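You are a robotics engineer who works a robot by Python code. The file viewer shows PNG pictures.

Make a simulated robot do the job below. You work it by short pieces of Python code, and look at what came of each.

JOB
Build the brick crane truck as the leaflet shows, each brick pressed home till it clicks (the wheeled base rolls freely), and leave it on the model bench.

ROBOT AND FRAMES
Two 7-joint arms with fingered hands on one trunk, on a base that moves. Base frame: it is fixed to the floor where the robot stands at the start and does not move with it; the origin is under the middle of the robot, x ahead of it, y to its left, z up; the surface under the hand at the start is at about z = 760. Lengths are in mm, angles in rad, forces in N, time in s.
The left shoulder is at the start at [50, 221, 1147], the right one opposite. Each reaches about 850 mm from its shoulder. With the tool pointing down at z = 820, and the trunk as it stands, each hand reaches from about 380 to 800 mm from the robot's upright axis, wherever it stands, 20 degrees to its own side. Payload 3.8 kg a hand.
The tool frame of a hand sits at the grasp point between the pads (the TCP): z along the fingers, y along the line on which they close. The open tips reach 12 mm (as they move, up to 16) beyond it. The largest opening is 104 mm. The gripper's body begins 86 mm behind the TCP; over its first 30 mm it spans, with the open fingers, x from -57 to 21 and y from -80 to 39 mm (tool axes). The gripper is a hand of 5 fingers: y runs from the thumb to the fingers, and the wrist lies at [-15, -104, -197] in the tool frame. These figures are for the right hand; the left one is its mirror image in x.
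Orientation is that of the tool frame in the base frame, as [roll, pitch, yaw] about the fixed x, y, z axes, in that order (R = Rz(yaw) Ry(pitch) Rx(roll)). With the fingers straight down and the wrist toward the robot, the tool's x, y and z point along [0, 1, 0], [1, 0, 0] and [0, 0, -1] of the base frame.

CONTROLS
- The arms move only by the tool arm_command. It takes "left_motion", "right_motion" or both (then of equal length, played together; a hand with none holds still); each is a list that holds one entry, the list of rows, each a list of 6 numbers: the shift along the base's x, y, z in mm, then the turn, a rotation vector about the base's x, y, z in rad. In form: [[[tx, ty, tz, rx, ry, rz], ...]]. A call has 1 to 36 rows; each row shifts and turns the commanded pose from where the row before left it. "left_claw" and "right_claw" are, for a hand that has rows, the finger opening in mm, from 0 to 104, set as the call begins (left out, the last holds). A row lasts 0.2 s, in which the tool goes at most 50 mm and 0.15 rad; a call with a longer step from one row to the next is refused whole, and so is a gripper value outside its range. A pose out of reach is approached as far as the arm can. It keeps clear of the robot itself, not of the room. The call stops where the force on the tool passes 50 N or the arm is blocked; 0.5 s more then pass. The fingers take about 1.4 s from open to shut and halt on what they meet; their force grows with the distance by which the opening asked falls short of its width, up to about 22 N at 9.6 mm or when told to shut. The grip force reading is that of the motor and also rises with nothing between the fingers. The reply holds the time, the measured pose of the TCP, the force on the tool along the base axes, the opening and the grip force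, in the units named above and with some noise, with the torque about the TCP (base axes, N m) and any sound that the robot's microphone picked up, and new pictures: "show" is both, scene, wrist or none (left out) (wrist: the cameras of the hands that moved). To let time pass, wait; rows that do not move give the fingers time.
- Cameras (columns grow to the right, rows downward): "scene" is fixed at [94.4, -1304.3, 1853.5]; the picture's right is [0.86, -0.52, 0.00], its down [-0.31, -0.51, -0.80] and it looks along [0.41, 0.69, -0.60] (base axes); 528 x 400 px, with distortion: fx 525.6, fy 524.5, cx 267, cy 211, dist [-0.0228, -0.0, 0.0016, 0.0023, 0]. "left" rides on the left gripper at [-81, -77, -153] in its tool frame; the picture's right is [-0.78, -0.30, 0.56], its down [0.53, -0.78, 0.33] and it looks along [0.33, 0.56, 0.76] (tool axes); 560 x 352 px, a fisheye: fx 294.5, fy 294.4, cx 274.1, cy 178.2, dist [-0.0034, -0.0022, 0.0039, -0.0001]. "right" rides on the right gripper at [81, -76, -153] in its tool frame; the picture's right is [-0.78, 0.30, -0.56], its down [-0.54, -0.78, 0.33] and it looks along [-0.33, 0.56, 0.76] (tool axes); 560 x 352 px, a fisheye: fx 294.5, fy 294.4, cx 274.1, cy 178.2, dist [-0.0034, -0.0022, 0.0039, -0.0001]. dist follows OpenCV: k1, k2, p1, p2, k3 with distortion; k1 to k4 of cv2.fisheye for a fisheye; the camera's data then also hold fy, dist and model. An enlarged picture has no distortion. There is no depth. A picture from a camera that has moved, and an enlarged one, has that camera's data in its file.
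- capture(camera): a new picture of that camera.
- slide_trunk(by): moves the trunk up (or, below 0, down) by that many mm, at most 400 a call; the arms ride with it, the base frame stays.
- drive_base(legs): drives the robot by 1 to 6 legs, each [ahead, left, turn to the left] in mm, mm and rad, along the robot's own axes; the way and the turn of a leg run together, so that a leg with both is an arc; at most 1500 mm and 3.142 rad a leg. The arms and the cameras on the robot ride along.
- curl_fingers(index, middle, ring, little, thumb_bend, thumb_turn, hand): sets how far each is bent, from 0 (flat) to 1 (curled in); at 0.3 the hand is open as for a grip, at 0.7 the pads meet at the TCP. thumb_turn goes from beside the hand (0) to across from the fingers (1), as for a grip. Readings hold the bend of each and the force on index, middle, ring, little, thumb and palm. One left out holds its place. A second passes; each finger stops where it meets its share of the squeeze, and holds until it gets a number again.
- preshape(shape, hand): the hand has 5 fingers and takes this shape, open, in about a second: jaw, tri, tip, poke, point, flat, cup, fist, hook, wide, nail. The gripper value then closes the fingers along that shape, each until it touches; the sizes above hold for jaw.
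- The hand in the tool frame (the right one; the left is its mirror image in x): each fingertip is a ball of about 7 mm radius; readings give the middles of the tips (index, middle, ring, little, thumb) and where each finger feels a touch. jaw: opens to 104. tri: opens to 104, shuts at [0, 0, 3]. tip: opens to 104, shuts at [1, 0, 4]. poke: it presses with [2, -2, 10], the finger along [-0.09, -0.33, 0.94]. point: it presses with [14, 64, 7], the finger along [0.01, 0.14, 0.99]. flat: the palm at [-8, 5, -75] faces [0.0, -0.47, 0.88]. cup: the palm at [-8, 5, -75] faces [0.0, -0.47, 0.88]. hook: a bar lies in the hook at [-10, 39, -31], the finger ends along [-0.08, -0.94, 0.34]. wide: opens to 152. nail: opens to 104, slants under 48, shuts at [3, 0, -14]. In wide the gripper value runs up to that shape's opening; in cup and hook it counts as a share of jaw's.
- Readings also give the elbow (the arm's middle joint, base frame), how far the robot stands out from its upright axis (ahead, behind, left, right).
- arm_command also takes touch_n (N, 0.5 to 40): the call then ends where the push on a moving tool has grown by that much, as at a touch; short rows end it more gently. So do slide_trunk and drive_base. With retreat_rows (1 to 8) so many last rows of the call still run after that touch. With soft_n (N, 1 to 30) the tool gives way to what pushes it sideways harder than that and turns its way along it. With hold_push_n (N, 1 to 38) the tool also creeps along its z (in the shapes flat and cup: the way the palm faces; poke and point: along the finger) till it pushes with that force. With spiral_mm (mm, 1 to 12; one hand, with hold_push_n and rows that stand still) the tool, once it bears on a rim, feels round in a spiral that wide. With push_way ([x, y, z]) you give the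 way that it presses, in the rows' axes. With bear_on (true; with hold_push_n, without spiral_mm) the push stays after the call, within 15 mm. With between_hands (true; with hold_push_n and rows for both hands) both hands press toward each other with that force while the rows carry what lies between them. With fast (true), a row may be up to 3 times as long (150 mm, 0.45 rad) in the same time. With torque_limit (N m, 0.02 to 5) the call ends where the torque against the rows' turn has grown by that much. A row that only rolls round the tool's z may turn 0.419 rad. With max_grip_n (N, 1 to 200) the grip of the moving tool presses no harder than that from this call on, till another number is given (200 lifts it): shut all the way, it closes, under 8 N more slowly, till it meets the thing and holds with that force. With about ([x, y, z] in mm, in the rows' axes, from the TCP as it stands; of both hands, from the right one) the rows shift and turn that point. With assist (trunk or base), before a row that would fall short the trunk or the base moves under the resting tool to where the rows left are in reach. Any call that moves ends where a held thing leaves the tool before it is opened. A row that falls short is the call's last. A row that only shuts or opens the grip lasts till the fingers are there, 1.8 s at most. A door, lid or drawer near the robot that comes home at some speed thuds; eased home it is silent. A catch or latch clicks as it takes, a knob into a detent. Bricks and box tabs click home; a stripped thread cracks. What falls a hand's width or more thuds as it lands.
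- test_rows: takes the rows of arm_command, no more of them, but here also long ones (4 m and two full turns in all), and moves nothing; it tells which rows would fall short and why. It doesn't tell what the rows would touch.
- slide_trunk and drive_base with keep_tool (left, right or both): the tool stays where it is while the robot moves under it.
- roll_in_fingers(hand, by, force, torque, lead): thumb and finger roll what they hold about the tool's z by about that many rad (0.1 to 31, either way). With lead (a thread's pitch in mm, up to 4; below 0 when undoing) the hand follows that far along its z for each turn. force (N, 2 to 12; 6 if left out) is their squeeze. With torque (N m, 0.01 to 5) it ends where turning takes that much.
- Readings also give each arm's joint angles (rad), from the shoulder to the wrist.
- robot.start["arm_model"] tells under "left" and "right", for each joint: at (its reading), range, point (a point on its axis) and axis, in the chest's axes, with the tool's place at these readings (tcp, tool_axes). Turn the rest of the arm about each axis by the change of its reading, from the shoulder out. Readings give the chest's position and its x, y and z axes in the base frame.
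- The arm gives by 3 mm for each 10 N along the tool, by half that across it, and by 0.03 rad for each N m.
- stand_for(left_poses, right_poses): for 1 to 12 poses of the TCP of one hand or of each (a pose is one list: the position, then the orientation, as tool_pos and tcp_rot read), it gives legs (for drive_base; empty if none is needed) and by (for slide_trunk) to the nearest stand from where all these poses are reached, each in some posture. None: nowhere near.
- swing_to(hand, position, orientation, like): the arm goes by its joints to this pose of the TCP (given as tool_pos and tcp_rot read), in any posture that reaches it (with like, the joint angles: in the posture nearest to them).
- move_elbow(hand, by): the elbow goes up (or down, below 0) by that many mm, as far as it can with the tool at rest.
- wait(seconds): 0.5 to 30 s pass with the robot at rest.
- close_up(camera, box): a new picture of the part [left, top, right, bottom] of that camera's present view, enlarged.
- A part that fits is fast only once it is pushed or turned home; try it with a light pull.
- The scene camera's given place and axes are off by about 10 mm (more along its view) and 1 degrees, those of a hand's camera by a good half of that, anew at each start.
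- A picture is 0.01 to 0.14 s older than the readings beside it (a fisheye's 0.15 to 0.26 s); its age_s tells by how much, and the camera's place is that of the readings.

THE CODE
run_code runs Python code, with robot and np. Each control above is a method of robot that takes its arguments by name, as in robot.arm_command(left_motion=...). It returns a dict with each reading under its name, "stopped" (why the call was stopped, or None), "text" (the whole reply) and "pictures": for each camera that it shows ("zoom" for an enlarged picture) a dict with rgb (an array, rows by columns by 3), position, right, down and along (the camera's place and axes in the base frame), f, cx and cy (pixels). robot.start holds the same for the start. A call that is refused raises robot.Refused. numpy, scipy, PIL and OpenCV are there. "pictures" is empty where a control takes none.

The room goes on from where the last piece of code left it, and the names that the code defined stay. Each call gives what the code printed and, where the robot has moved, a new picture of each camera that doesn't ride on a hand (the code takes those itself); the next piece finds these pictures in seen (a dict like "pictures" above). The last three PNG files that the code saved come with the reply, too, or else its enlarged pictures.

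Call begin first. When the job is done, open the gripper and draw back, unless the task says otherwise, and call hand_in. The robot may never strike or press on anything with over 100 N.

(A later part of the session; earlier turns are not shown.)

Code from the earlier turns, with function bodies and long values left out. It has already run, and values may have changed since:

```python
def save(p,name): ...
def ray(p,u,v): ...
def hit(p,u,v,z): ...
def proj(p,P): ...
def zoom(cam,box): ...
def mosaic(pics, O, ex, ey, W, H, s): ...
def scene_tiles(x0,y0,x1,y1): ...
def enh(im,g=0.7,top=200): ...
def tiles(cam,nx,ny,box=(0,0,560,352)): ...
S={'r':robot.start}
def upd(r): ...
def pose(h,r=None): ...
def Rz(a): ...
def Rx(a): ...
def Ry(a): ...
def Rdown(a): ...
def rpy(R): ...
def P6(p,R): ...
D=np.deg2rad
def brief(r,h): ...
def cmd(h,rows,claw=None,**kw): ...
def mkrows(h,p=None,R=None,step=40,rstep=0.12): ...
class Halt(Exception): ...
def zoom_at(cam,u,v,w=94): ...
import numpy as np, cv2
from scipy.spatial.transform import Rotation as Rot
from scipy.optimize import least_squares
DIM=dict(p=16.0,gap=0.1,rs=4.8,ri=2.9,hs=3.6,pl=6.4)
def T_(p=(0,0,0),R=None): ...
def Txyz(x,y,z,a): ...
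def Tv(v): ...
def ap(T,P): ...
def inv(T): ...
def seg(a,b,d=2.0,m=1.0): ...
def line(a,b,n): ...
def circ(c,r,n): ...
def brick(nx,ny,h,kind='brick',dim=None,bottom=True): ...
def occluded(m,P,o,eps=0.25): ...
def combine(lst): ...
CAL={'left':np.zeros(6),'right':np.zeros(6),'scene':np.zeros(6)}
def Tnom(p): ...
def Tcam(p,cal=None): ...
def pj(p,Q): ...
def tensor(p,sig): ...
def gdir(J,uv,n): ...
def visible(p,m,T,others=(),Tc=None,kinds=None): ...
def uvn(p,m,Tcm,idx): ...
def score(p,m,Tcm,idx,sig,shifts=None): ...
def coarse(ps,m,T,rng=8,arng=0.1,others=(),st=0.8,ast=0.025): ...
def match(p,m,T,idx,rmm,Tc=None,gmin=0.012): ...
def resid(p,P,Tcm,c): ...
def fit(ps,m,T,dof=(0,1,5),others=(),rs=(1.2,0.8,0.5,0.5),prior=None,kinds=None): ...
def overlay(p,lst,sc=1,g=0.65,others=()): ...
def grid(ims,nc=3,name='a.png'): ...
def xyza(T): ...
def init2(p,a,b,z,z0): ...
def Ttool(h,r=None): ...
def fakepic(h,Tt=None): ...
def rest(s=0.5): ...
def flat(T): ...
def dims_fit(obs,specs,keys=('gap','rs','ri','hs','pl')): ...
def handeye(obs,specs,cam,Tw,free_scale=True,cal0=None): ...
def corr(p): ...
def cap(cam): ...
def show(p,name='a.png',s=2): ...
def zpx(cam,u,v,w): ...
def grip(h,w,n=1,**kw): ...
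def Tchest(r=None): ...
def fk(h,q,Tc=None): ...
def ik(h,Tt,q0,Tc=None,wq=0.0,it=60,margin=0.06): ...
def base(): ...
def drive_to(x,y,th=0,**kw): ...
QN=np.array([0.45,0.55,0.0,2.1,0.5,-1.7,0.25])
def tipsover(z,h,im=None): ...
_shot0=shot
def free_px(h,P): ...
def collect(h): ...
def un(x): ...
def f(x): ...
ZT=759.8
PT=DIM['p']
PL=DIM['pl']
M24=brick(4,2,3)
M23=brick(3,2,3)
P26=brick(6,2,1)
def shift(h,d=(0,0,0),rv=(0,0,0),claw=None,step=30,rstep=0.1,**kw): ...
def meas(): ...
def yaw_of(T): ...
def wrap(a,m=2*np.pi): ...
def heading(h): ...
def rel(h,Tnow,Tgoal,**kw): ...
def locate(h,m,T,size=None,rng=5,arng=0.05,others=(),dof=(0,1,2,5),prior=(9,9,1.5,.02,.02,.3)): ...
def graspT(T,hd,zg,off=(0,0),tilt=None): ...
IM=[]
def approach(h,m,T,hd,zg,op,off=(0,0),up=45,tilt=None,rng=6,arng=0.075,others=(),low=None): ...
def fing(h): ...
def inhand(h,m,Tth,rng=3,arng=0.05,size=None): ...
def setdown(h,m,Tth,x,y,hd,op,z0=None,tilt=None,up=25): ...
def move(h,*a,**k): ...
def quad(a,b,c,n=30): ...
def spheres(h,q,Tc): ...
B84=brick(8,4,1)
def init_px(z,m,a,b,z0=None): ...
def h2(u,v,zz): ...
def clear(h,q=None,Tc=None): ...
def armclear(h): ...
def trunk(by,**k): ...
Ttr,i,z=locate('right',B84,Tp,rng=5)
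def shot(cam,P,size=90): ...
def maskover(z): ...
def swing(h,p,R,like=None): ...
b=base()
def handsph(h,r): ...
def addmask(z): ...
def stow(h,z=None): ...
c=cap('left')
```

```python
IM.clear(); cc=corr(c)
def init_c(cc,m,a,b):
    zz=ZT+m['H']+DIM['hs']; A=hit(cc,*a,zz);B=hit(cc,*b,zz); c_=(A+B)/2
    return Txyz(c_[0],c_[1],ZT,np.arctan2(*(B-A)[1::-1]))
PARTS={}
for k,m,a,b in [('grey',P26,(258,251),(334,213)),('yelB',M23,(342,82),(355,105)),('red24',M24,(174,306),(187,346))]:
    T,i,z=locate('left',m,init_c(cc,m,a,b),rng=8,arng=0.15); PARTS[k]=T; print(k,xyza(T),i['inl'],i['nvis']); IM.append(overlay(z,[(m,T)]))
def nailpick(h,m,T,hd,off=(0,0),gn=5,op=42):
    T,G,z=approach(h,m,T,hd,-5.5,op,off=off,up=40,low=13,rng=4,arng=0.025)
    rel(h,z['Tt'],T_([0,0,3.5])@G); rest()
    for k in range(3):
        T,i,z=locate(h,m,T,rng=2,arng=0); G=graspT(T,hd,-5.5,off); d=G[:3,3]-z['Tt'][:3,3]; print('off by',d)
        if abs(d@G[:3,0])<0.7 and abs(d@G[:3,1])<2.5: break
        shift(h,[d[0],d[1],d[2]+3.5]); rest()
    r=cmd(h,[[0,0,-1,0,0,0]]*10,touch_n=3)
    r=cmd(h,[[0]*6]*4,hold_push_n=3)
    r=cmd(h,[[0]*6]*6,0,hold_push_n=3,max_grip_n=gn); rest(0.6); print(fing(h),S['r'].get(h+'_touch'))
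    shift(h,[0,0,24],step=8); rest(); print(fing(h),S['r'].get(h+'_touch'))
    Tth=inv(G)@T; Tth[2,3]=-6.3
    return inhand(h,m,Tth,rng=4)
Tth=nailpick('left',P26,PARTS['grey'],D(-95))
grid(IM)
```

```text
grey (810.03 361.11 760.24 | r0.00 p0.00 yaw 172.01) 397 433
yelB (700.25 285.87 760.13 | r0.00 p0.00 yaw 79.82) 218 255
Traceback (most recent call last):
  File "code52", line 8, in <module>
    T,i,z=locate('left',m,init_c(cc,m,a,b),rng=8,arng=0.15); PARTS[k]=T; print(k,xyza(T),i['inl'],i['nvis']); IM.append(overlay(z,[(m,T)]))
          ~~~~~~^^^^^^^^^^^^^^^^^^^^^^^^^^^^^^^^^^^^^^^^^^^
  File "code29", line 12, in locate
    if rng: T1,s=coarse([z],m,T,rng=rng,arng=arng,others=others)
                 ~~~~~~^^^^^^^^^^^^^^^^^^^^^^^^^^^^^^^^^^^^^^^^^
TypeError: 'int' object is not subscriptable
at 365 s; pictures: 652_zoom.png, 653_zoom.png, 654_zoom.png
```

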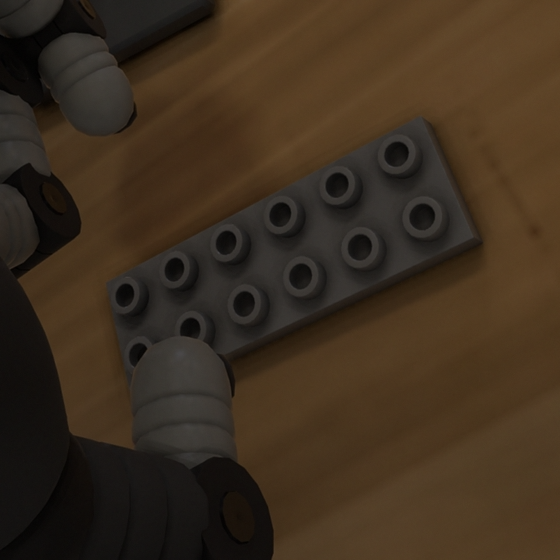

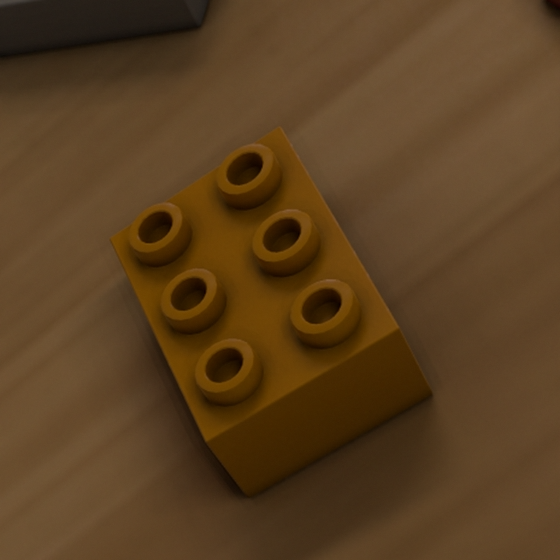

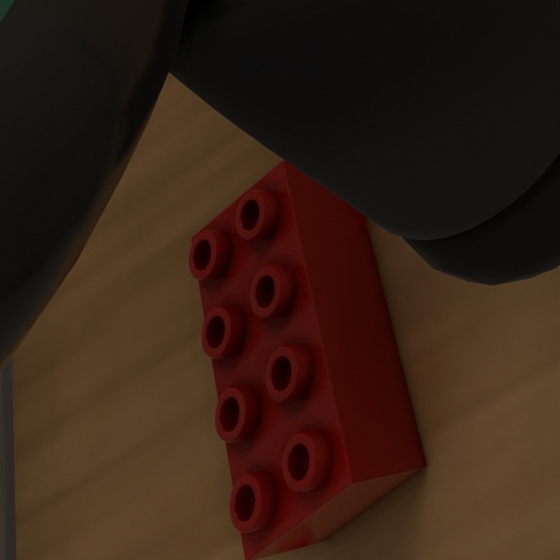

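```python
IM.clear()
z.pop('mask',None); PARTS['red24']=init_c(cc,M24,(174,306),(187,346)); print(xyza(PARTS['red24']))
def nailpick(h,m,T,hd,off=(0,0),gn=5,op=42):
    T,G,z=approach(h,m,T,hd,-5.5,op,off=off,up=40,low=13,rng=4,arng=0.025)
    rel(h,z['Tt'],T_([0,0,3.5])@G); rest()
    for k in range(3):
        T,i,z=locate(h,m,T,rng=2,arng=0); G=graspT(T,hd,-5.5,off); d=G[:3,3]-z['Tt'][:3,3]; print('off by',d)
        if abs(d@G[:3,0])<0.7 and abs(d@G[:3,1])<2.5: break
        shift(h,[d[0],d[1],d[2]+3.5]); rest()
    r=cmd(h,[[0,0,-1,0,0,0]]*10,touch_n=3)
    r=cmd(h,[[0]*6]*4,hold_push_n=3)
    r=cmd(h,[[0]*6]*6,0,hold_push_n=3,max_grip_n=gn); rest(0.6); print(fing(h),S['r'].get(h+'_touch'))
    shift(h,[0,0,24],step=8); rest(); print(fing(h),S['r'].get(h+'_touch'))
    Tth=inv(G)@T; Tth[2,3]=-6.3
    return inhand(h,m,Tth,rng=4)
Tth=nailpick('left',P26,PARTS['grey'],D(-95))
grid(IM)
```

```text
(964.99 386.33 759.80 | r0.00 p0.00 yaw 94.55)
seen (810.12 361.88 759.85 | r0.00 p0.00 yaw 171.95) 334 382
seen (809.88 361.16 759.10 | r0.00 p0.00 yaw 171.91) 279 336
to go [  1.19  -1.95 -14.64]
off by [ 0.13  0.16 -2.77]
open 27.3 grip 5.3 ff [5.7, 0.1, 0.1, 0.0, 6.1, 0.0] tips [[-2.6, 19.9, -14.8], [8.3, -2.2, -57.7], [-1.8, -22.3, -15.2]] F [1.1, 0.0, 2.6] [[-2.1, 15.1, -10.9], None, None, None, [0.0, -15.8, -10.2]]
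open 27.1 grip 4.9 ff [4.3, 0.1, 0.1, 0.0, 4.2, 0.1] tips [[-2.6, 19.9, -14.8], [8.3, -2.2, -57.7], [-1.8, -22.3, -15.2]] F [-0.1, 0.0, -0.6] [[-1.1, 16.5, -10.9], None, None, None, [0.1, -15.7, -9.2]]
held (810.45 361.11 781.57 | r0.10 p3.13 yaw 171.56) | in tool [ 0.78  0.12 -5.36] 278 305 [0.106, 0.122, 0.181, 0.004, 0.004, 0.002]
at 376 s; pictures: scene, a.png
```

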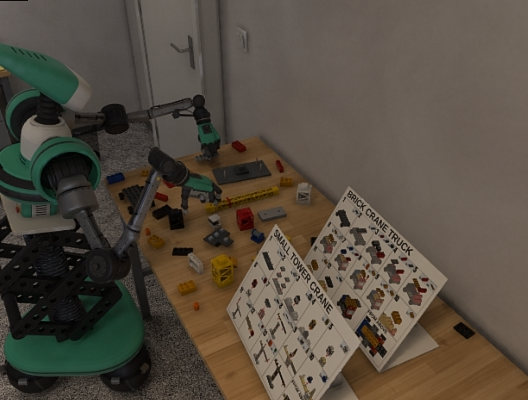

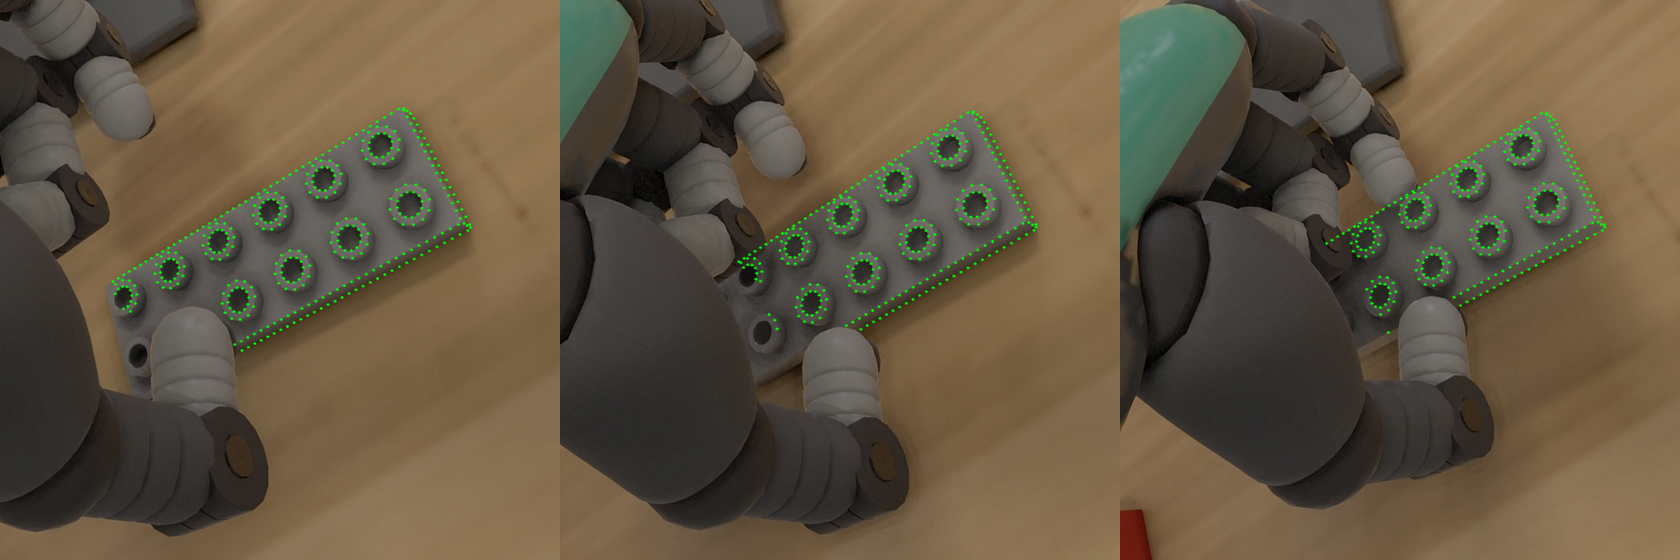

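```python
IM.clear()
shift('left',[0,0,50],step=15)
shift('left',[-100,0,20],[0,0,D(8)],step=25)
trunk(80)
drive_to(-30,240)
print(pose('left')[0],fing('left'))
def slot(col0,ncol,row0,nrow,level,rot=False):
    """pose in the truck frame of a part that covers these columns and rows"""
    return Txyz((col0+ncol/2-4)*PT,(row0+nrow/2-2)*PT,(level+1)*PL,np.pi/2 if rot else 0)
BUILT=[(B84,np.eye(4))]
TRUCK=combine(BUILT)
Sl=slot(3,2,-1,6,0,True)
move('left',[470,239,ZT+32+25-6],Rdown(D(-90)),step=20); print(S['r']['left_joint angles'],clear('left'))
rest(); Tth=inhand('left',P26,Tth,rng=3)
move('right',[440,20,900],Rdown(D(35))); print(clear('right'),S['r']['right_joint angles'])
rest(); zl=shot('left',[470,239,800],170); zr=shot('right',[470,239,800],170)
IM+= [maskover(zl),maskover(zr)]; grid(IM)
```

```text
trunk [-222.0, 234.0] [174.9, 290.0, 1148.2] None
drive [-35.9, 238.5, 0.007] None [613.0, 384.0, 378.0, 527.0]
[511.1 310.  926.1] open 27.1 grip 4.8 ff [4.2, 0.0, 0.0, 0.0, 4.1, 0.1] tips [[-2.6, 19.9, -14.8], [8.3, -2.2, -57.7], [-1.8, -22.3, -15.2]] F [0.7, -0.3, -1.0]
[left] t=384.7 p=[472.7 240.4 809.6] rpy=[-3.137, 0.0, 0.0] F=[-0.5, -0.7, 0.1] open=27.1 grip=5.2
[0.848, 0.269, -0.691, 1.454, 1.136, -1.45, -0.883] {'leaf': (594, 'hand'), 'wall': (534, 'wrist'), 'tall': (108, 'hand'), 'bench': (124, 'wrist')}
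held (472.87 239.35 814.96 | r-0.08 p4.00 yaw 179.56) | in tool [ 0.92  0.06 -5.43] 269 305 [0.086, 0.12, 0.179, 0.004, 0.004, 0.002]
[right] t=387.6 p=[439.8  21.4 900.2] rpy=[-3.141, 0.0, 2.181] F=[0.2, 0.7, 0.7] open=80.3 grip=0.0
{'leaf': (403, 'hand'), 'wall': (576, 'hand'), 'tall': (85, 'hand'), 'bench': (213, 'wrist')} [0.408, 0.824, -0.154, 2.128, 1.019, -1.419, -0.03]
at 388 s; pictures: scene, a.png
```

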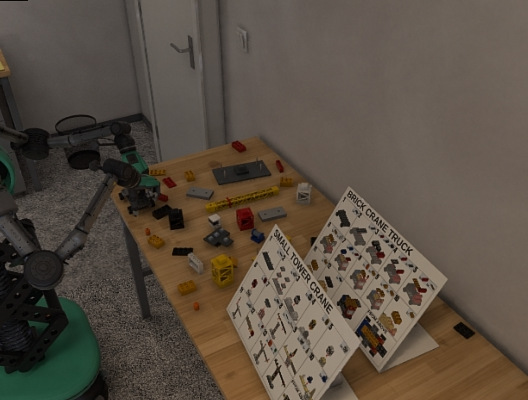

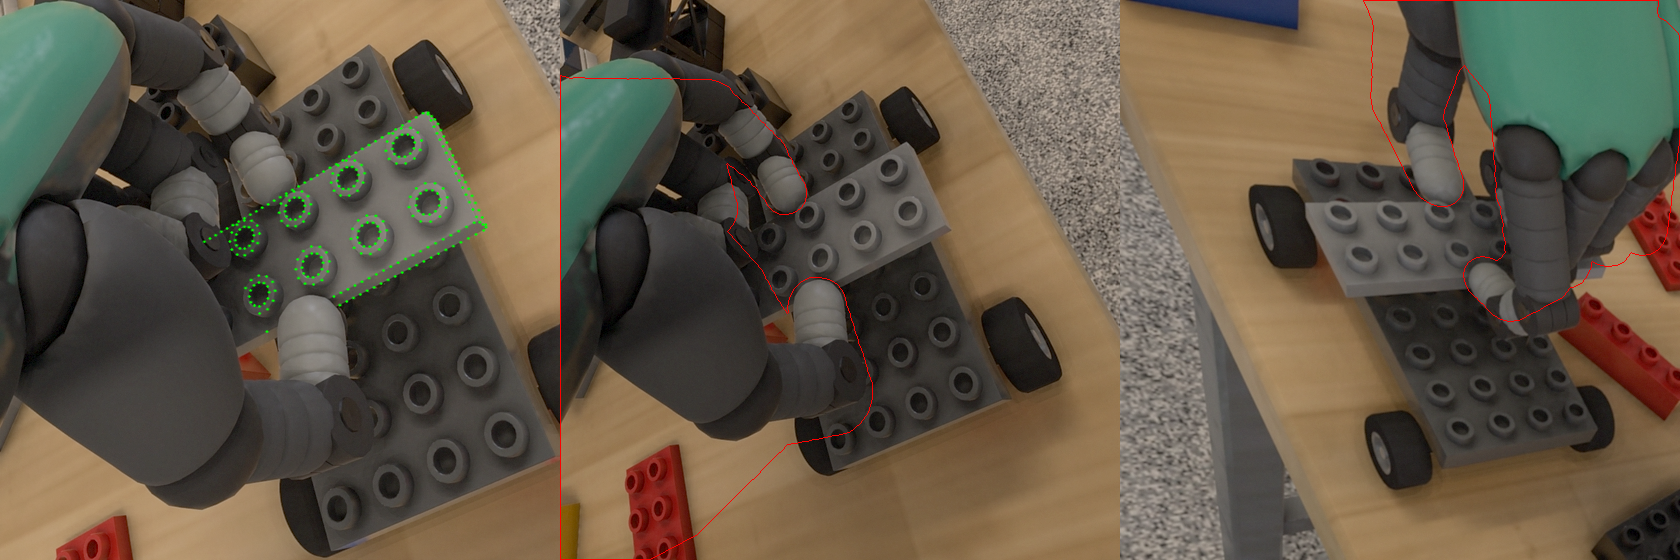

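```python
IM.clear()
_Tcam0=Tcam
def Tcam(p,cal=None):
    T=Tnom(p)@Tv(CAL[p['cam']] if cal is None else cal)
    if 'dp' in p: T[:3,3]+=p['dp']
    return T
SC6=np.array([1,1,1,.02,.02,.02])
def fitN(ps,objs,rs=(1.0,0.7,0.5,0.4)):
    """objs: [(model,T,prior sigmas)], cameras after the first get a free small shift"""
    no=len(objs); T0=[o[1].copy() for o in objs]; dp0=[p.get('dp',np.zeros(3)).copy() for p in ps]
    x=np.zeros(6*no+3*(len(ps)-1)); pr=np.concatenate([SC6/np.array(o[2]) for o in objs]+[np.full(3*(len(ps)-1),1/1.5)])
    Tc0=[Tcam(p) for p in ps]
    def un(x):
        Ts=[T0[k]@Tv(x[6*k:6*k+6]*SC6) for k in range(no)]; d=np.vstack([np.zeros(3),x[6*no:].reshape(-1,3)])
        return Ts,d
    for r in rs:
        Ts,d=un(x); cs=[]
        for j,p in enumerate(ps):
            p['dp']=dp0[j]+d[j]
            for k in range(no):
                idx=visible(p,objs[k][0],Ts[k],[(objs[l][0],Ts[l]) for l in range(no) if l!=k])
                if len(idx)>5: cs.append((j,k,match(p,objs[k][0],Ts[k],idx,r)))
        def f(x):
            Ts,d=un(x); Ti=[inv(T_(d[j])@Tc0[j]) for j in range(len(ps))]
            o=np.concatenate([resid(ps[j],objs[k][0]['P'],Ti[j]@Ts[k],c)*c['w'] for j,k,c in cs])
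            return np.concatenate([np.sign(o)*0.6*np.sqrt(np.log1p((o/0.6)**2)),x*pr])
        s=least_squares(f,x,max_nfev=25); x=s.x
    Ts,d=un(x)
    for j,p in enumerate(ps): p['dp']=dp0[j]+d[j]
    q=' '.join('%s%d:%d/%d'%(ps[j]['cam'][0],k,(abs(resid(ps[j],objs[k][0]['P'],inv(Tcam(ps[j]))@Ts[k],c))<1).sum(),c['nvis']) for j,k,c in cs)
    return Ts,q
PRT=(9,9,2,.004,.004,.2); PRH=(9,9,9,.2,.2,.2)
G_={}   # present belief: truck pose, held model, its pose in the tool, slot
def err6(E): return np.r_[E[:3,3],np.rad2deg(Rot.from_matrix(E[:3,:3]).as_rotvec())]
def look(h,two=True,rng=3,rngT=3,keep=True,size=None,free=None,prT=PRT):
    """free: world pose guess of a part that is not in the hand"""
    o='left' if h=='right' else 'right'; m=G_['m']; TT=G_['TT']; rest()
    TH=Ttool(h)@G_['Tth'] if free is None else free
    c=ap(TT@G_['slot'],[0,0,m['H']/2])*0.5+ap(TH,[0,0,m['H']/2])*0.5
    size=size or max(125,float(np.linalg.norm(np.ptp(m['P'],axis=0)))+50)
    ps=[shot(h,c,size)]+([shot(o,c,size+15)] if two else []); z=ps[0]
    if free is None: TH=z['Tt']@G_['Tth']
    if rngT: TT,_=coarse([z],TRUCK,TT,rng=rngT,arng=0.025 if rngT>3 else 0,others=[(m,TH)])
    TT,_=fit([z],TRUCK,TT,dof=(0,1,2,5),others=[(m,TH)],rs=(1.5,1,0.6),prior=PRT)
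    if rng: TH,_=coarse([z],m,TH,rng=rng,arng=0.025,others=[(TRUCK,TT)])
    TH,_=fit([z],m,TH,dof=range(6),others=[(TRUCK,TT)],rs=(1.5,1,0.6),prior=(9,9,3,.1,.1,.2))
    if two:
        T1,_=coarse([ps[1]],TRUCK,TT,rng=4,arng=0,others=[(m,TH)]); T1,_=fit([ps[1]],TRUCK,T1,dof=(0,1,2),others=[(m,TH)],rs=(1.5,1,0.6),prior=PRT)
        ps[1]['dp']=TT[:3,3]-T1[:3,3]
    (TT,TH),q=fitN(ps,[(TRUCK,TT,prT),(m,TH,PRH)])
    E=inv(TT@G_['slot'])@TH; Et=inv(TT)@TH; Sl=G_['slot']
    if np.trace(E[:3,:3])<1: G_['slot']=Sl=Sl@Txyz(0,0,0,np.pi)
    e=np.r_[Et[:3,3]-Sl[:3,3],np.rad2deg(Rot.from_matrix(Et[:3,:3]@Sl[:3,:3].T).as_rotvec())]
    G_.update(TT=flat(TT),TTraw=TT,TH=TH,e=e,ps=ps)
    if free is None: G_['Tth']=inv(z['Tt'])@TH
    print('err u,v,h',e[:3],'deg',e[3:],'| truck',xyza(TT),q)
    if keep:
        for p in ps: IM.append(overlay(p,[(TRUCK,TT),(m,TH)]))
    return e
def correct(h,hgt,tilt=True,gain=1.0,**kw):
    """move the held part to hgt above its slot"""
    TT=G_['TTraw']; goal=TT@T_([0,0,hgt])@G_['slot']; TH=G_['TH']; z=G_['ps'][0]
    if not tilt: goal[:3,:3]=Rz(wrap(yaw_of(goal)-yaw_of(TH)))@TH[:3,:3]
    Gt=goal@inv(G_['Tth']); d=Gt[:3,3]-z['Tt'][:3,3]; d[:2]*=gain
    return shift(h,d,Rot.from_matrix(Gt[:3,:3]@z['Tt'][:3,:3].T).as_rotvec(),step=10,**kw)
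G_.update(TT=Ttr,m=P26,Tth=Tth,slot=Sl)
e=look('left',keep=False)
correct('left',11,tilt=False); e=look('left')
grid(IM)
```

```text
err u,v,h [-2.59  1.84 24.64] deg [ 4.28 -0.22 -0.54] | truck (470.78 237.33 784.56 | r0.09 p-0.04 yaw -90.13) l0:379/514 l1:255/297 r0:456/642 r1:244/284
err u,v,h [ 0.37 -0.17 10.35] deg [ 4.28 -0.11 -0.08] | truck (469.25 237.78 785.42 | r0.13 p-0.07 yaw -90.15) l0:392/545 l1:258/296 r0:435/637 r1:253/291
at 390 s; pictures: scene, a.png
```

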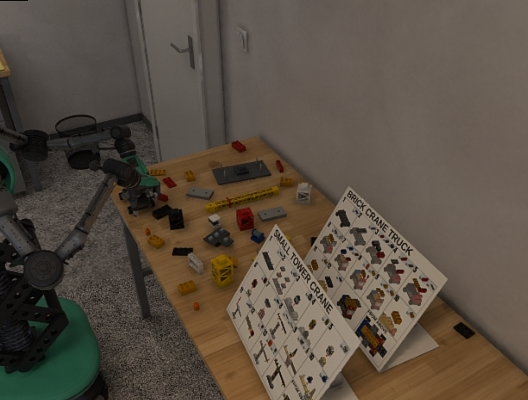

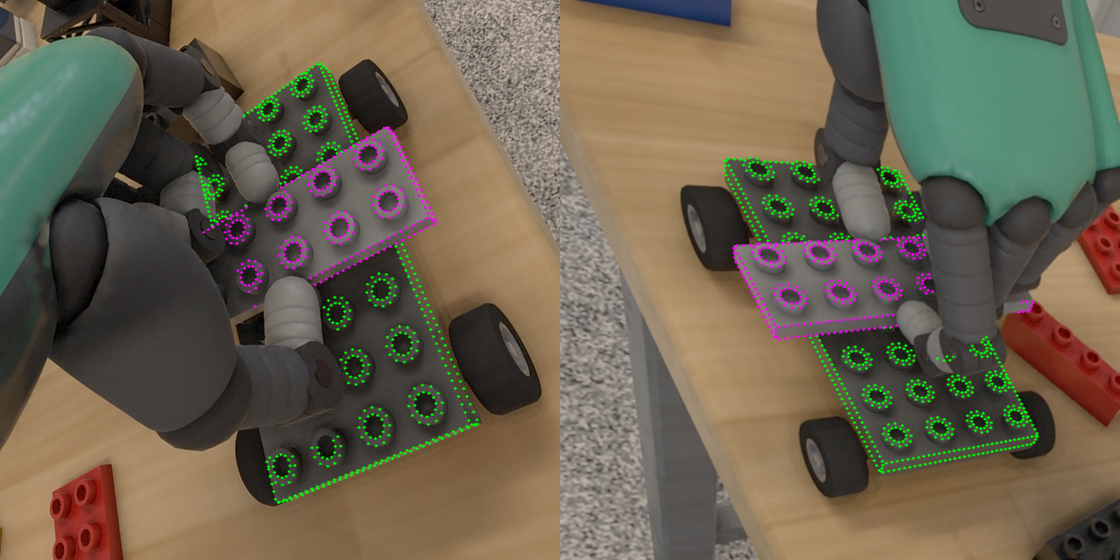

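```python
IM.clear()
def extra(r):
    std=('clock','left_','right_','trunk travel','robot x','stands out','chest ','left joints','right joints')
    return [l for l in r['text'].split('\n') if not l.startswith(std)]
r=cmd('left',[[0,0,-0.7,0,0,0]]*13,touch_n=2.5); print(brief(r,'left'),extra(r))
e=look('left'); print(fing('left'),S['r']['left_mean force'],S['r'].get('left_touch'))
grid(IM)
```

```text
[left] t=393.3 p=[468.8 235.4 789.8] rpy=[-3.138, 0.003, 0.01] F=[-0.3, 0.0, 1.0] open=27.4 grip=5.2 STOP:stopped in row 13 (left hand): the force on the tool changed by as much as was asked; the commanded pose now lies on the row's line, as far along as the tool got ['stops so far: 1', "stopped in row 13 (left hand): the force on the tool changed by as much as was asked; the commanded pose now lies on the row's line, as far along as the tool got"]
err u,v,h [ 0.   -0.03  3.57] deg [-0.16 -0.67 -0.02] | truck (469.13 236.57 786.46 | r0.17 p-0.08 yaw -90.08) l0:371/522 l1:252/296 r0:418/629 r1:236/279
open 27.4 grip 5.1 ff [5.6, 0.0, 0.1, 0.0, 5.5, 0.0] tips [[-2.6, 19.9, -14.8], [8.3, -2.2, -57.7], [-1.8, -22.3, -15.2]] F [1.7, 0.0, 1.4] [0.31, 0.36, 1.45] [[-1.8, 15.2, -10.0], None, None, None, [0.4, -16.4, -10.0]]
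at 394 s; pictures: scene, a.png
```

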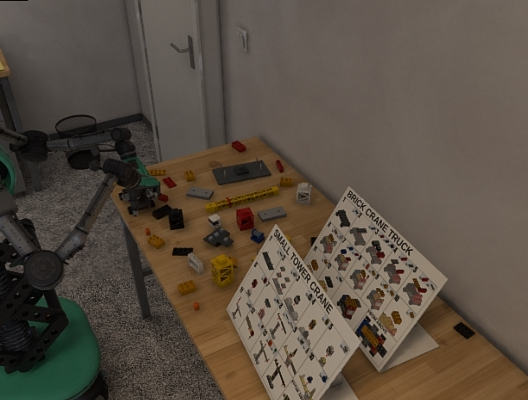

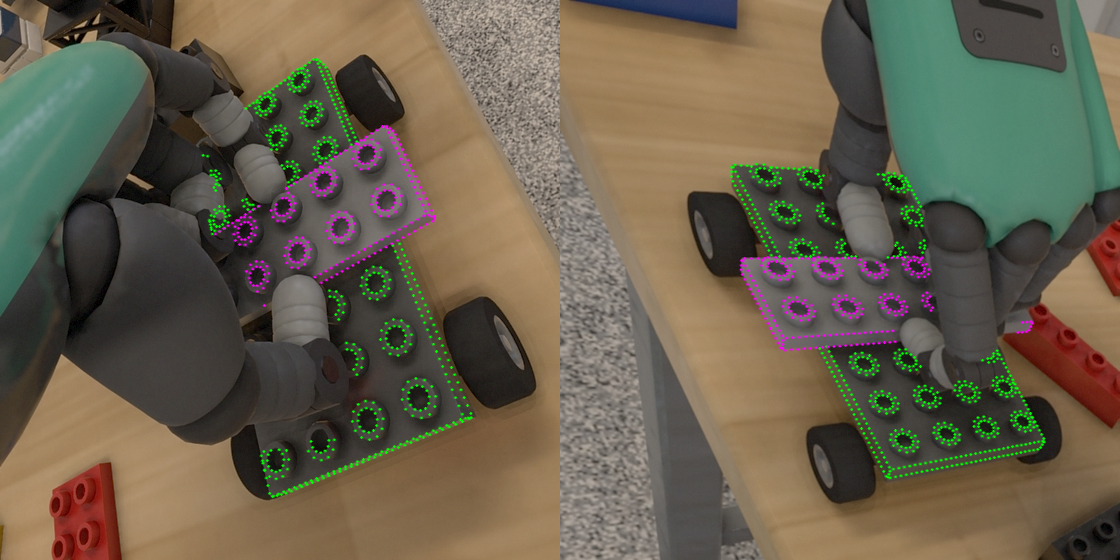

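```python
IM.clear()
shift('left',[0,0,0.6]); r=grip('left',37); print(brief(r,'left'),extra(r))
shift('left',[0,0,30],step=8)
e=look('left',free=G_['TH'])
upd(robot.preshape(shape='poke',hand='left')); rest(); print(fing('left'),S['r']['left_fingertips'],S['r']['left_bend'])
grid(IM)
```

```text
[left] t=396.0 p=[469.4 236.  790.8] rpy=[-3.14, 0.003, 0.01] F=[-0.1, -0.1, -0.4] open=37.3 grip=0.1 ['stops so far: 1']
err u,v,h [-0.   -0.09  3.81] deg [-0.01 -1.13  0.01] | truck (470.16 237.17 785.13 | r0.13 p-0.04 yaw -90.27) l0:538/661 l1:318/350 r0:624/772 r1:292/339
open 0.2 grip 0.1 ff [0.1, 0.0, 0.0, 0.0, 0.1, 0.1] tips [[-1.2, 1.5, 3.4], [9.1, -3.1, -47.4], [-7.2, -3.7, -41.2]] F [0.2, -0.3, -0.9] [[-1.2, 1.5, 3.4], [9.1, -3.1, -47.4], [24.9, -6.9, -54.9], [37.0, -9.0, -62.7], [-7.2, -3.7, -41.2]] [0.71, 0.93, 0.95, 0.96, 1.0, 1.0]
at 400 s; pictures: scene, a.png
```

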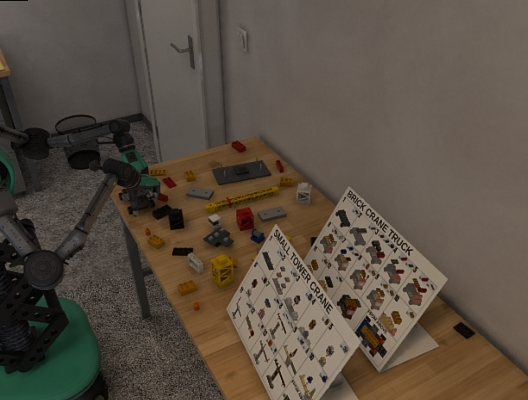

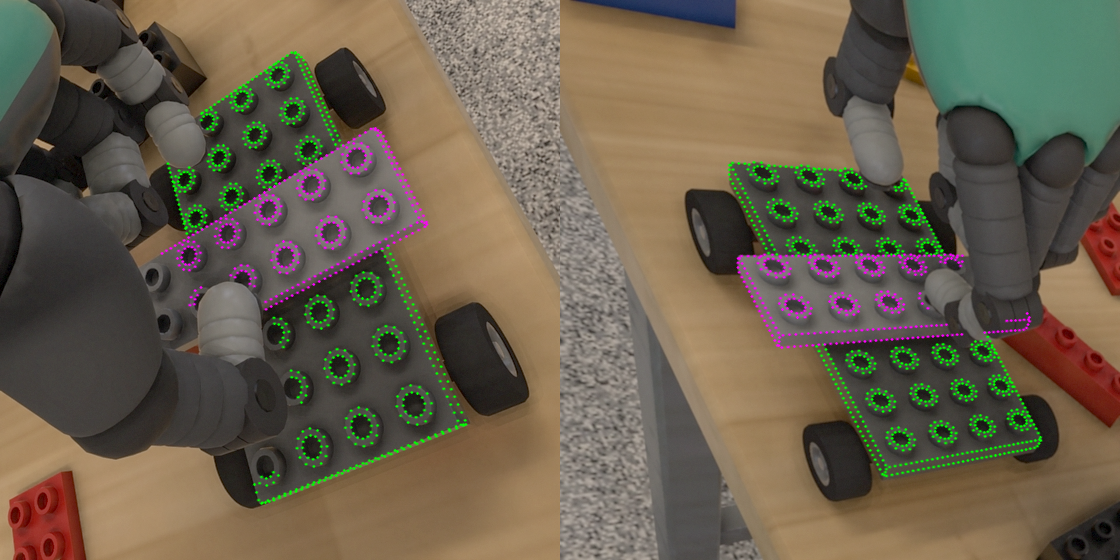

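```python
IM.clear()
def over(h,Pt,hgt):
    """put the poke tip hgt above the truck-frame point Pt (as last seen by that hand's camera)"""
    z=[p for p in G_['ps'] if p['cam']==h][0]; Tt=z['Tt'].copy(); Tt[:3,3]+=z.get('dp',0)
    s=-1 if h=='left' else 1; tip=ap(Tt,[1.8*s,0.6,3.2]); goal=ap(G_['TTraw'],Pt)+[0,0,7+hgt]
    return goal-tip
d=over('left',[0,0,2*PL+3.8],8); print(d); shift('left',d,step=10); rest()
r=cmd('left',[[0,0,-1,0,0,0]]*14,touch_n=3); print(brief(r,'left')[:130],extra(r)[:1])
for k in range(8):
    r=cmd('left',[[0,0,-0.5,0,0,0]]*3+[[0]*6]*2); print(r['left_tool_pos'],r['left_mean force'],r['left_finger forces'][0],r['left_fingertips'][0],extra(r))
    if 'click' in r['text'] or r['left_mean force'][2]>30: break
e=look('left',free=G_['TH'],rng=0)
grid(IM)
```

```text
[ 2.18  1.25 -0.16]
[left] t=403.7 p=[471.2 236.4 813.2] rpy=[-3.14, 0.003, 0.01] F=[-0.1, -0.1, 1.2] open=0.2 grip=0.1 STOP:stopped in row 11 (left h ['stops so far: 1']
[471.8, 236.4, 811.7] [-0.56, -0.17, 2.42] 3.6 [-1.8, 0.1, 3.1] ['stops so far: 1']
[471.4, 237.9, 811.3] [1.56, -0.51, 3.48] 4.0 [-2.7, -3.7, 1.3] ['stops so far: 1']
[470.1, 236.5, 809.8] [1.91, 0.16, 5.12] 4.8 [-2.7, -3.7, 1.3] ['stops so far: 1']
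[470.1, 236.0, 811.4] [-1.5, -0.36, 9.33] 9.7 [-3.1, -1.7, 2.4] ['stops so far: 1']
[471.0, 235.6, 813.0] [-1.72, -0.17, 14.04] 14.1 [-1.3, -0.5, 3.4] ['stops so far: 1']
[471.6, 234.2, 811.1] [-0.03, -0.27, 13.39] 13.9 [-2.4, -0.8, 3.2] ['stops so far: 1']
[469.7, 235.7, 811.5] [-1.61, -0.21, 16.76] 16.9 [-1.9, 2.6, 5.5] ['stops so far: 1']
[474.2, 235.0, 807.4] [1.25, -0.08, 13.28] 11.2 [-3.7, -8.6, -0.9] ['stops so far: 1']
err u,v,h [-2.93 -0.1   3.69] deg [0.68 3.82 0.6 ] | truck (469.10 235.17 785.49 | r0.10 p0.12 yaw -90.92) l0:133/727 l1:46/276 r0:193/676 r1:57/372
at 418 s; pictures: scene, a.png
```

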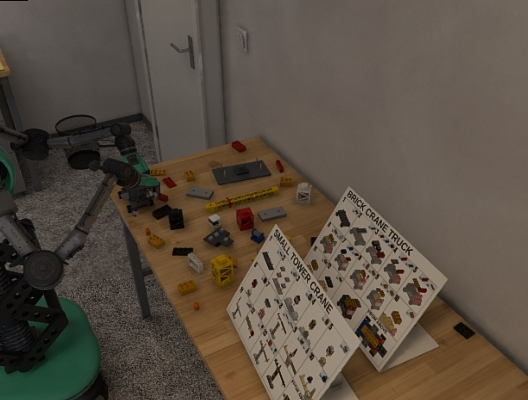

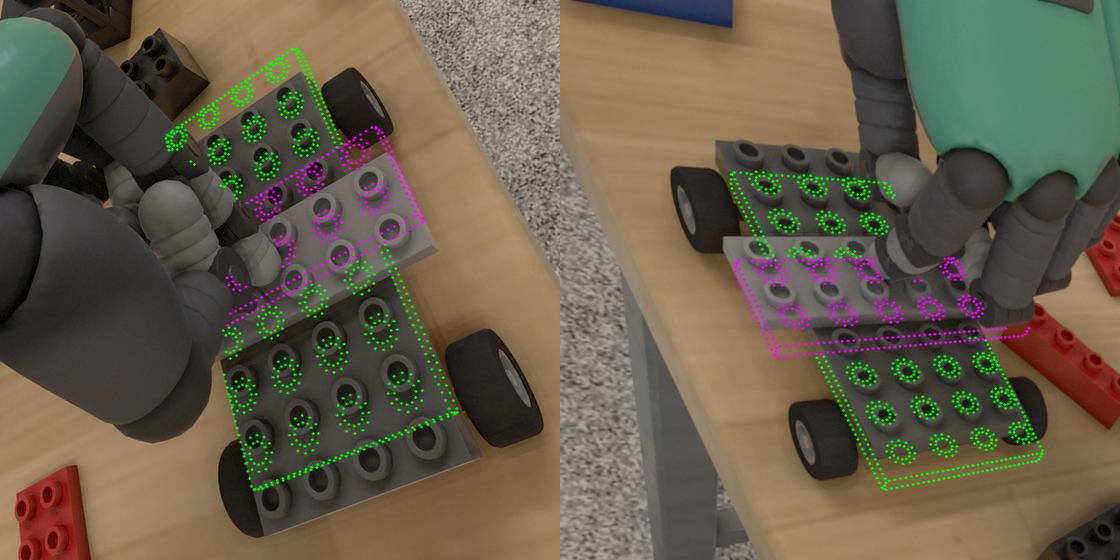

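```python
IM.clear()
shift('left',[0,0,12],step=2); shift('left',[0,0,25]); 
G_['TT']=Txyz(470.2,247,785.2,D(-90.3)); G_['TH']=G_['TT']@T_([0,0,3.6])@G_['slot']
e=look('left',free=G_['TH'],rng=5,rngT=6)
grid(IM)
```

```text
err u,v,h [-0.35 -0.22  1.13] deg [ 2.26 -2.77  1.9 ] | truck (470.93 239.81 784.95 | r0.11 p-0.05 yaw -90.32) l0:640/753 l1:125/390 r0:603/755 r1:148/477
at 421 s; pictures: scene, a.png
```

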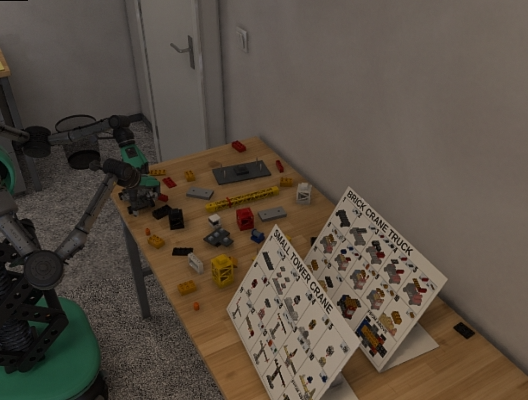

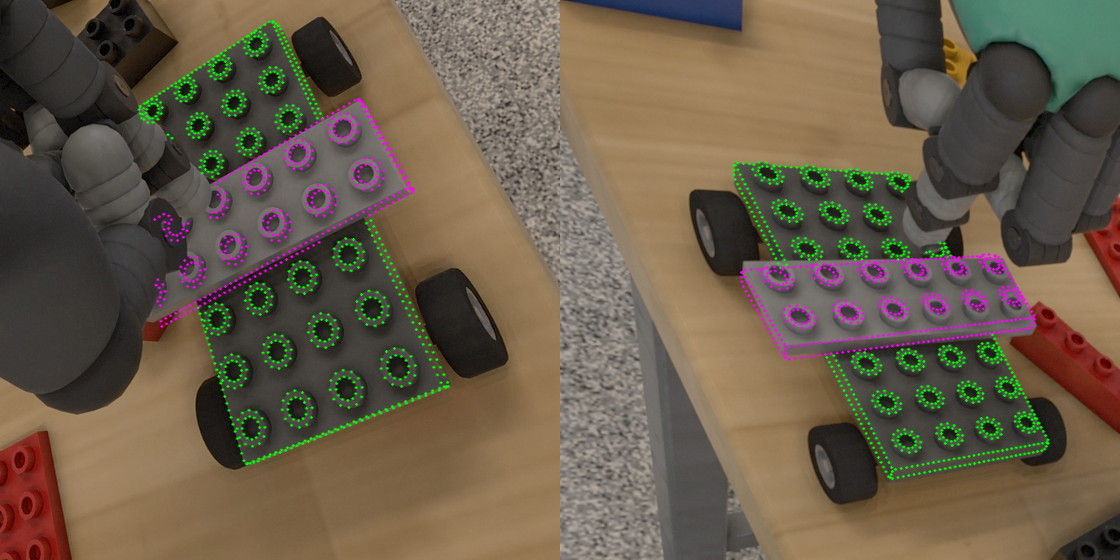

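```python
IM.clear()
def seat(h,two=True,rngT=6,size=None,keep=True):
    o='left' if h=='right' else 'right'; m=G_['m']; TT=G_['TT']; Sl=G_['slot']; rest()
    c=ap(TT@Sl,[0,0,m['H']/2]); size=size or max(130,float(np.linalg.norm(np.ptp(m['P'],axis=0)))+50)
    ps=[shot(h,c,size)]+([shot(o,c,size+15)] if two else []); z=ps[0]
    both=combine(BUILT+[(m,T_([0,0,1.5])@Sl)]); both['use']=both['I']<len(BUILT)
    TT,_=coarse([z],both,TT,rng=rngT,arng=0.025); TT,_=fit([z],both,TT,dof=(0,1,2,5),rs=(1.5,1,0.6),prior=PRT)
    if two:
        T1,_=coarse([ps[1]],both,TT,rng=4,arng=0); T1,_=fit([ps[1]],both,T1,dof=(0,1,2),rs=(1.5,1,0.6),prior=PRT); ps[1]['dp']=TT[:3,3]-T1[:3,3]
    best=None
    for hh in (0,1.3,2.6,3.9):
        T,i=fit(ps,m,TT@T_([0,0,hh])@Sl,dof=range(6),others=[(TRUCK,TT)],rs=(1.0,0.6),prior=(2,2,2,.05,.05,.05))
        if best is None or i['inl']>best[0]: best=(i['inl'],T)
    (TT,TH),q=fitN(ps,[(TRUCK,TT,PRT),(m,best[1],PRH)],rs=(0.7,0.5,0.4))
    Et=inv(TT)@TH; e=np.r_[Et[:3,3]-Sl[:3,3],np.rad2deg(Rot.from_matrix(Et[:3,:3]@Sl[:3,:3].T).as_rotvec())]
    G_.update(TT=flat(TT),TTraw=TT,TH=TH,e=e,ps=ps); print('seat u,v,h',e[:3],'deg',e[3:],'| truck',xyza(TT),q)
    if keep:
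        for p in ps: IM.append(overlay(p,[(TRUCK,TT),(m,TH)]))
    return e
e=seat('left')
grid(IM)
```

```text
seat u,v,h [-0.07 -0.01  1.75] deg [ 1.25  3.29 -0.06] | truck (470.98 239.80 785.06 | r0.10 p-0.07 yaw -90.34) l0:647/754 l1:333/384 r0:607/751 r1:452/489
at 421 s; pictures: scene, a.png
```

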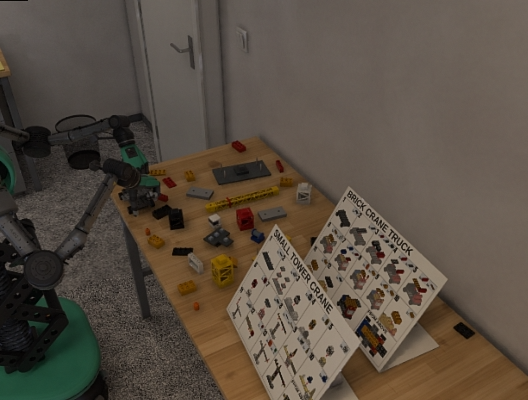

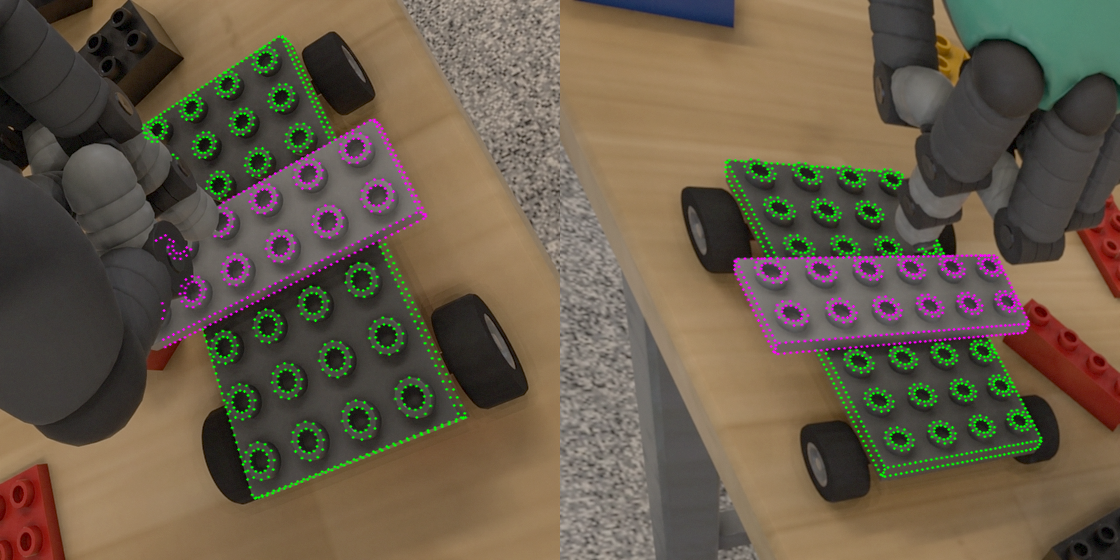

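```python
IM.clear()
shift('left',[0,0,40]); move('left',[440,460,900],Rdown(D(-35)))
grip('right',0,max_grip_n=200); rest(1.0); print(fing('right'))
move('right',[470,239,ZT+45+35],Rdown(0)); print(S['r']['right_joint angles'],S['r']['right_elbow'],clear('right'))
e=seat('right')
def overt(h,Pt,hgt,tip=(0,0,11.5)):
    z=[p for p in G_['ps'] if p['cam']==h][0]; Tt=z['Tt'].copy(); Tt[:3,3]+=z.get('dp',0)
    return ap(G_['TTraw'],Pt)+[0,0,hgt]-ap(Tt,tip)
d=overt('right',[0,0,2*PL+1.75+4.2],4); print(d); shift('right',d,step=10); rest()
r=cmd('right',[[0,0,-1,0,0,0]]*12,touch_n=3); print(brief(r,'right')[:130])
for k in range(9):
    r=cmd('right',[[0,0,-0.75,0,0,0]]*2+[[0]*6]*2); print(r['right_tool_pos'],r['right_mean force'],r['right_finger forces'],[r['right_fingertips'][i] for i in (0,1,4)],extra(r))
    if 'click' in r['text'] or r['right_mean force'][2]>30: break
shift('right',[0,0,12],step=3); shift('right',[0,0,25])
e=seat('right')
grid(IM,2)
```

```text
[left] t=424.7 p=[440.  461.3 896.1] rpy=[3.136, 0.005, 0.966] F=[-0.4, -0.2, 0.1] open=0.2 grip=0.1
open 0.0 grip 22.1 ff [0.0, 0.1, 0.1, 0.0, 0.0, 0.0] tips [[10.3, 0.0, 3.1], [-9.8, -6.3, -2.0], [2.4, 7.6, -2.7]] F [0.6, 0.8, -0.2]
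[right] t=431.6 p=[466.8 241.9 837.5] rpy=[3.137, 0.001, 1.571] F=[-0.5, 0.1, -0.2] open=0.0 grip=22.1
[0.682, 0.206, -0.815, 1.876, 0.056, -1.653, 0.841] [186.3, -16.8, 905.1] {'leaf': (456, 'elbow'), 'wall': (555, 'hand'), 'tall': (116, 'hand'), 'bench': (152, 'wrist')}
seat u,v,h [0.07 0.15 1.55] deg [1.52 2.88 0.13] | truck (469.39 238.49 785.46 | r0.03 p0.00 yaw -90.29) r0:472/559 r1:381/419 l0:568/680 l1:427/467
[  2.28  -1.8  -18.72]
[right] t=436.5 p=[471.1 237.3 811.2] rpy=[3.137, 0.001, 1.573] F=[-0.8, 0.6, 0.5] open=0.0 grip=22.2 STOP:stopped in row 12 (righ
[471.0, 237.3, 811.1] [-0.35, -0.15, 2.55] [0.0, 0.0, 0.0, 0.1, 0.1, 0.0] [[4.4, -1.0, 1.5], [-10.0, -9.4, -2.9], [-3.7, 7.8, -3.3]] ['stops so far: 1']
[470.9, 237.1, 811.0] [-0.43, 0.01, 6.05] [0.0, 0.0, 0.0, 0.1, 0.1, 0.1] [[4.4, -1.0, 1.5], [-10.0, -9.4, -2.9], [-3.7, 7.8, -3.3]] ['stops so far: 1']
[470.9, 236.9, 811.0] [-0.36, -0.18, 7.08] [0.0, 0.0, 0.0, 0.0, 0.0, 0.0] [[4.4, -1.0, 1.5], [-10.0, -9.4, -2.9], [-3.7, 7.8, -3.3]] ['stops so far: 1']
[470.9, 237.6, 810.9] [-1.5, -0.17, 9.4] [0.0, 0.0, 0.1, 0.1, 0.1, 0.0] [[4.4, -1.0, 1.5], [-10.0, -9.4, -2.9], [-3.7, 7.8, -3.3]] ['stops so far: 1']
[470.8, 237.8, 810.8] [-1.31, -0.07, 11.92] [0.1, 0.0, 0.1, 0.0, 0.0, 0.0] [[4.4, -1.0, 1.5], [-10.0, -9.4, -2.9], [-3.7, 7.8, -3.3]] ['stops so far: 1']
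[471.0, 239.3, 809.2] [-1.83, 0.15, 13.33] [0.0, 0.0, 0.1, 0.0, 0.0, 0.0] [[4.4, -1.0, 1.5], [-10.0, -9.4, -2.9], [-3.7, 7.8, -3.3]] ['stops so far: 1']
[471.1, 239.3, 809.1] [-3.1, 0.37, 15.87] [0.0, 0.1, 0.0, 0.1, 0.0, 0.1] [[4.4, -1.0, 1.5], [-10.0, -9.4, -2.9], [-3.7, 7.8, -3.3]] ['stops so far: 1']
[471.1, 239.4, 809.1] [-3.78, 0.32, 18.23] [0.0, 0.1, 0.0, 0.0, 0.0, 0.0] [[4.4, -1.0, 1.5], [-10.0, -9.4, -2.9], [-3.7, 7.8, -3.3]] ['stops so far: 1']
[471.8, 237.2, 809.6] [-5.18, 0.03, 20.69] [0.1, 0.1, 0.0, 0.0, 0.1, 0.1] [[4.4, -1.0, 1.5], [-10.0, -9.4, -2.9], [-3.7, 7.8, -3.3]] ['stops so far: 1']
seat u,v,h [0.   0.03 0.63] deg [-0.1   1.62  0.18] | truck (469.16 241.60 785.40 | r0.12 p-0.08 yaw -90.29) r0:495/595 r1:401/450 l0:606/725 l1:427/477
at 447 s; pictures: scene, a.png
```

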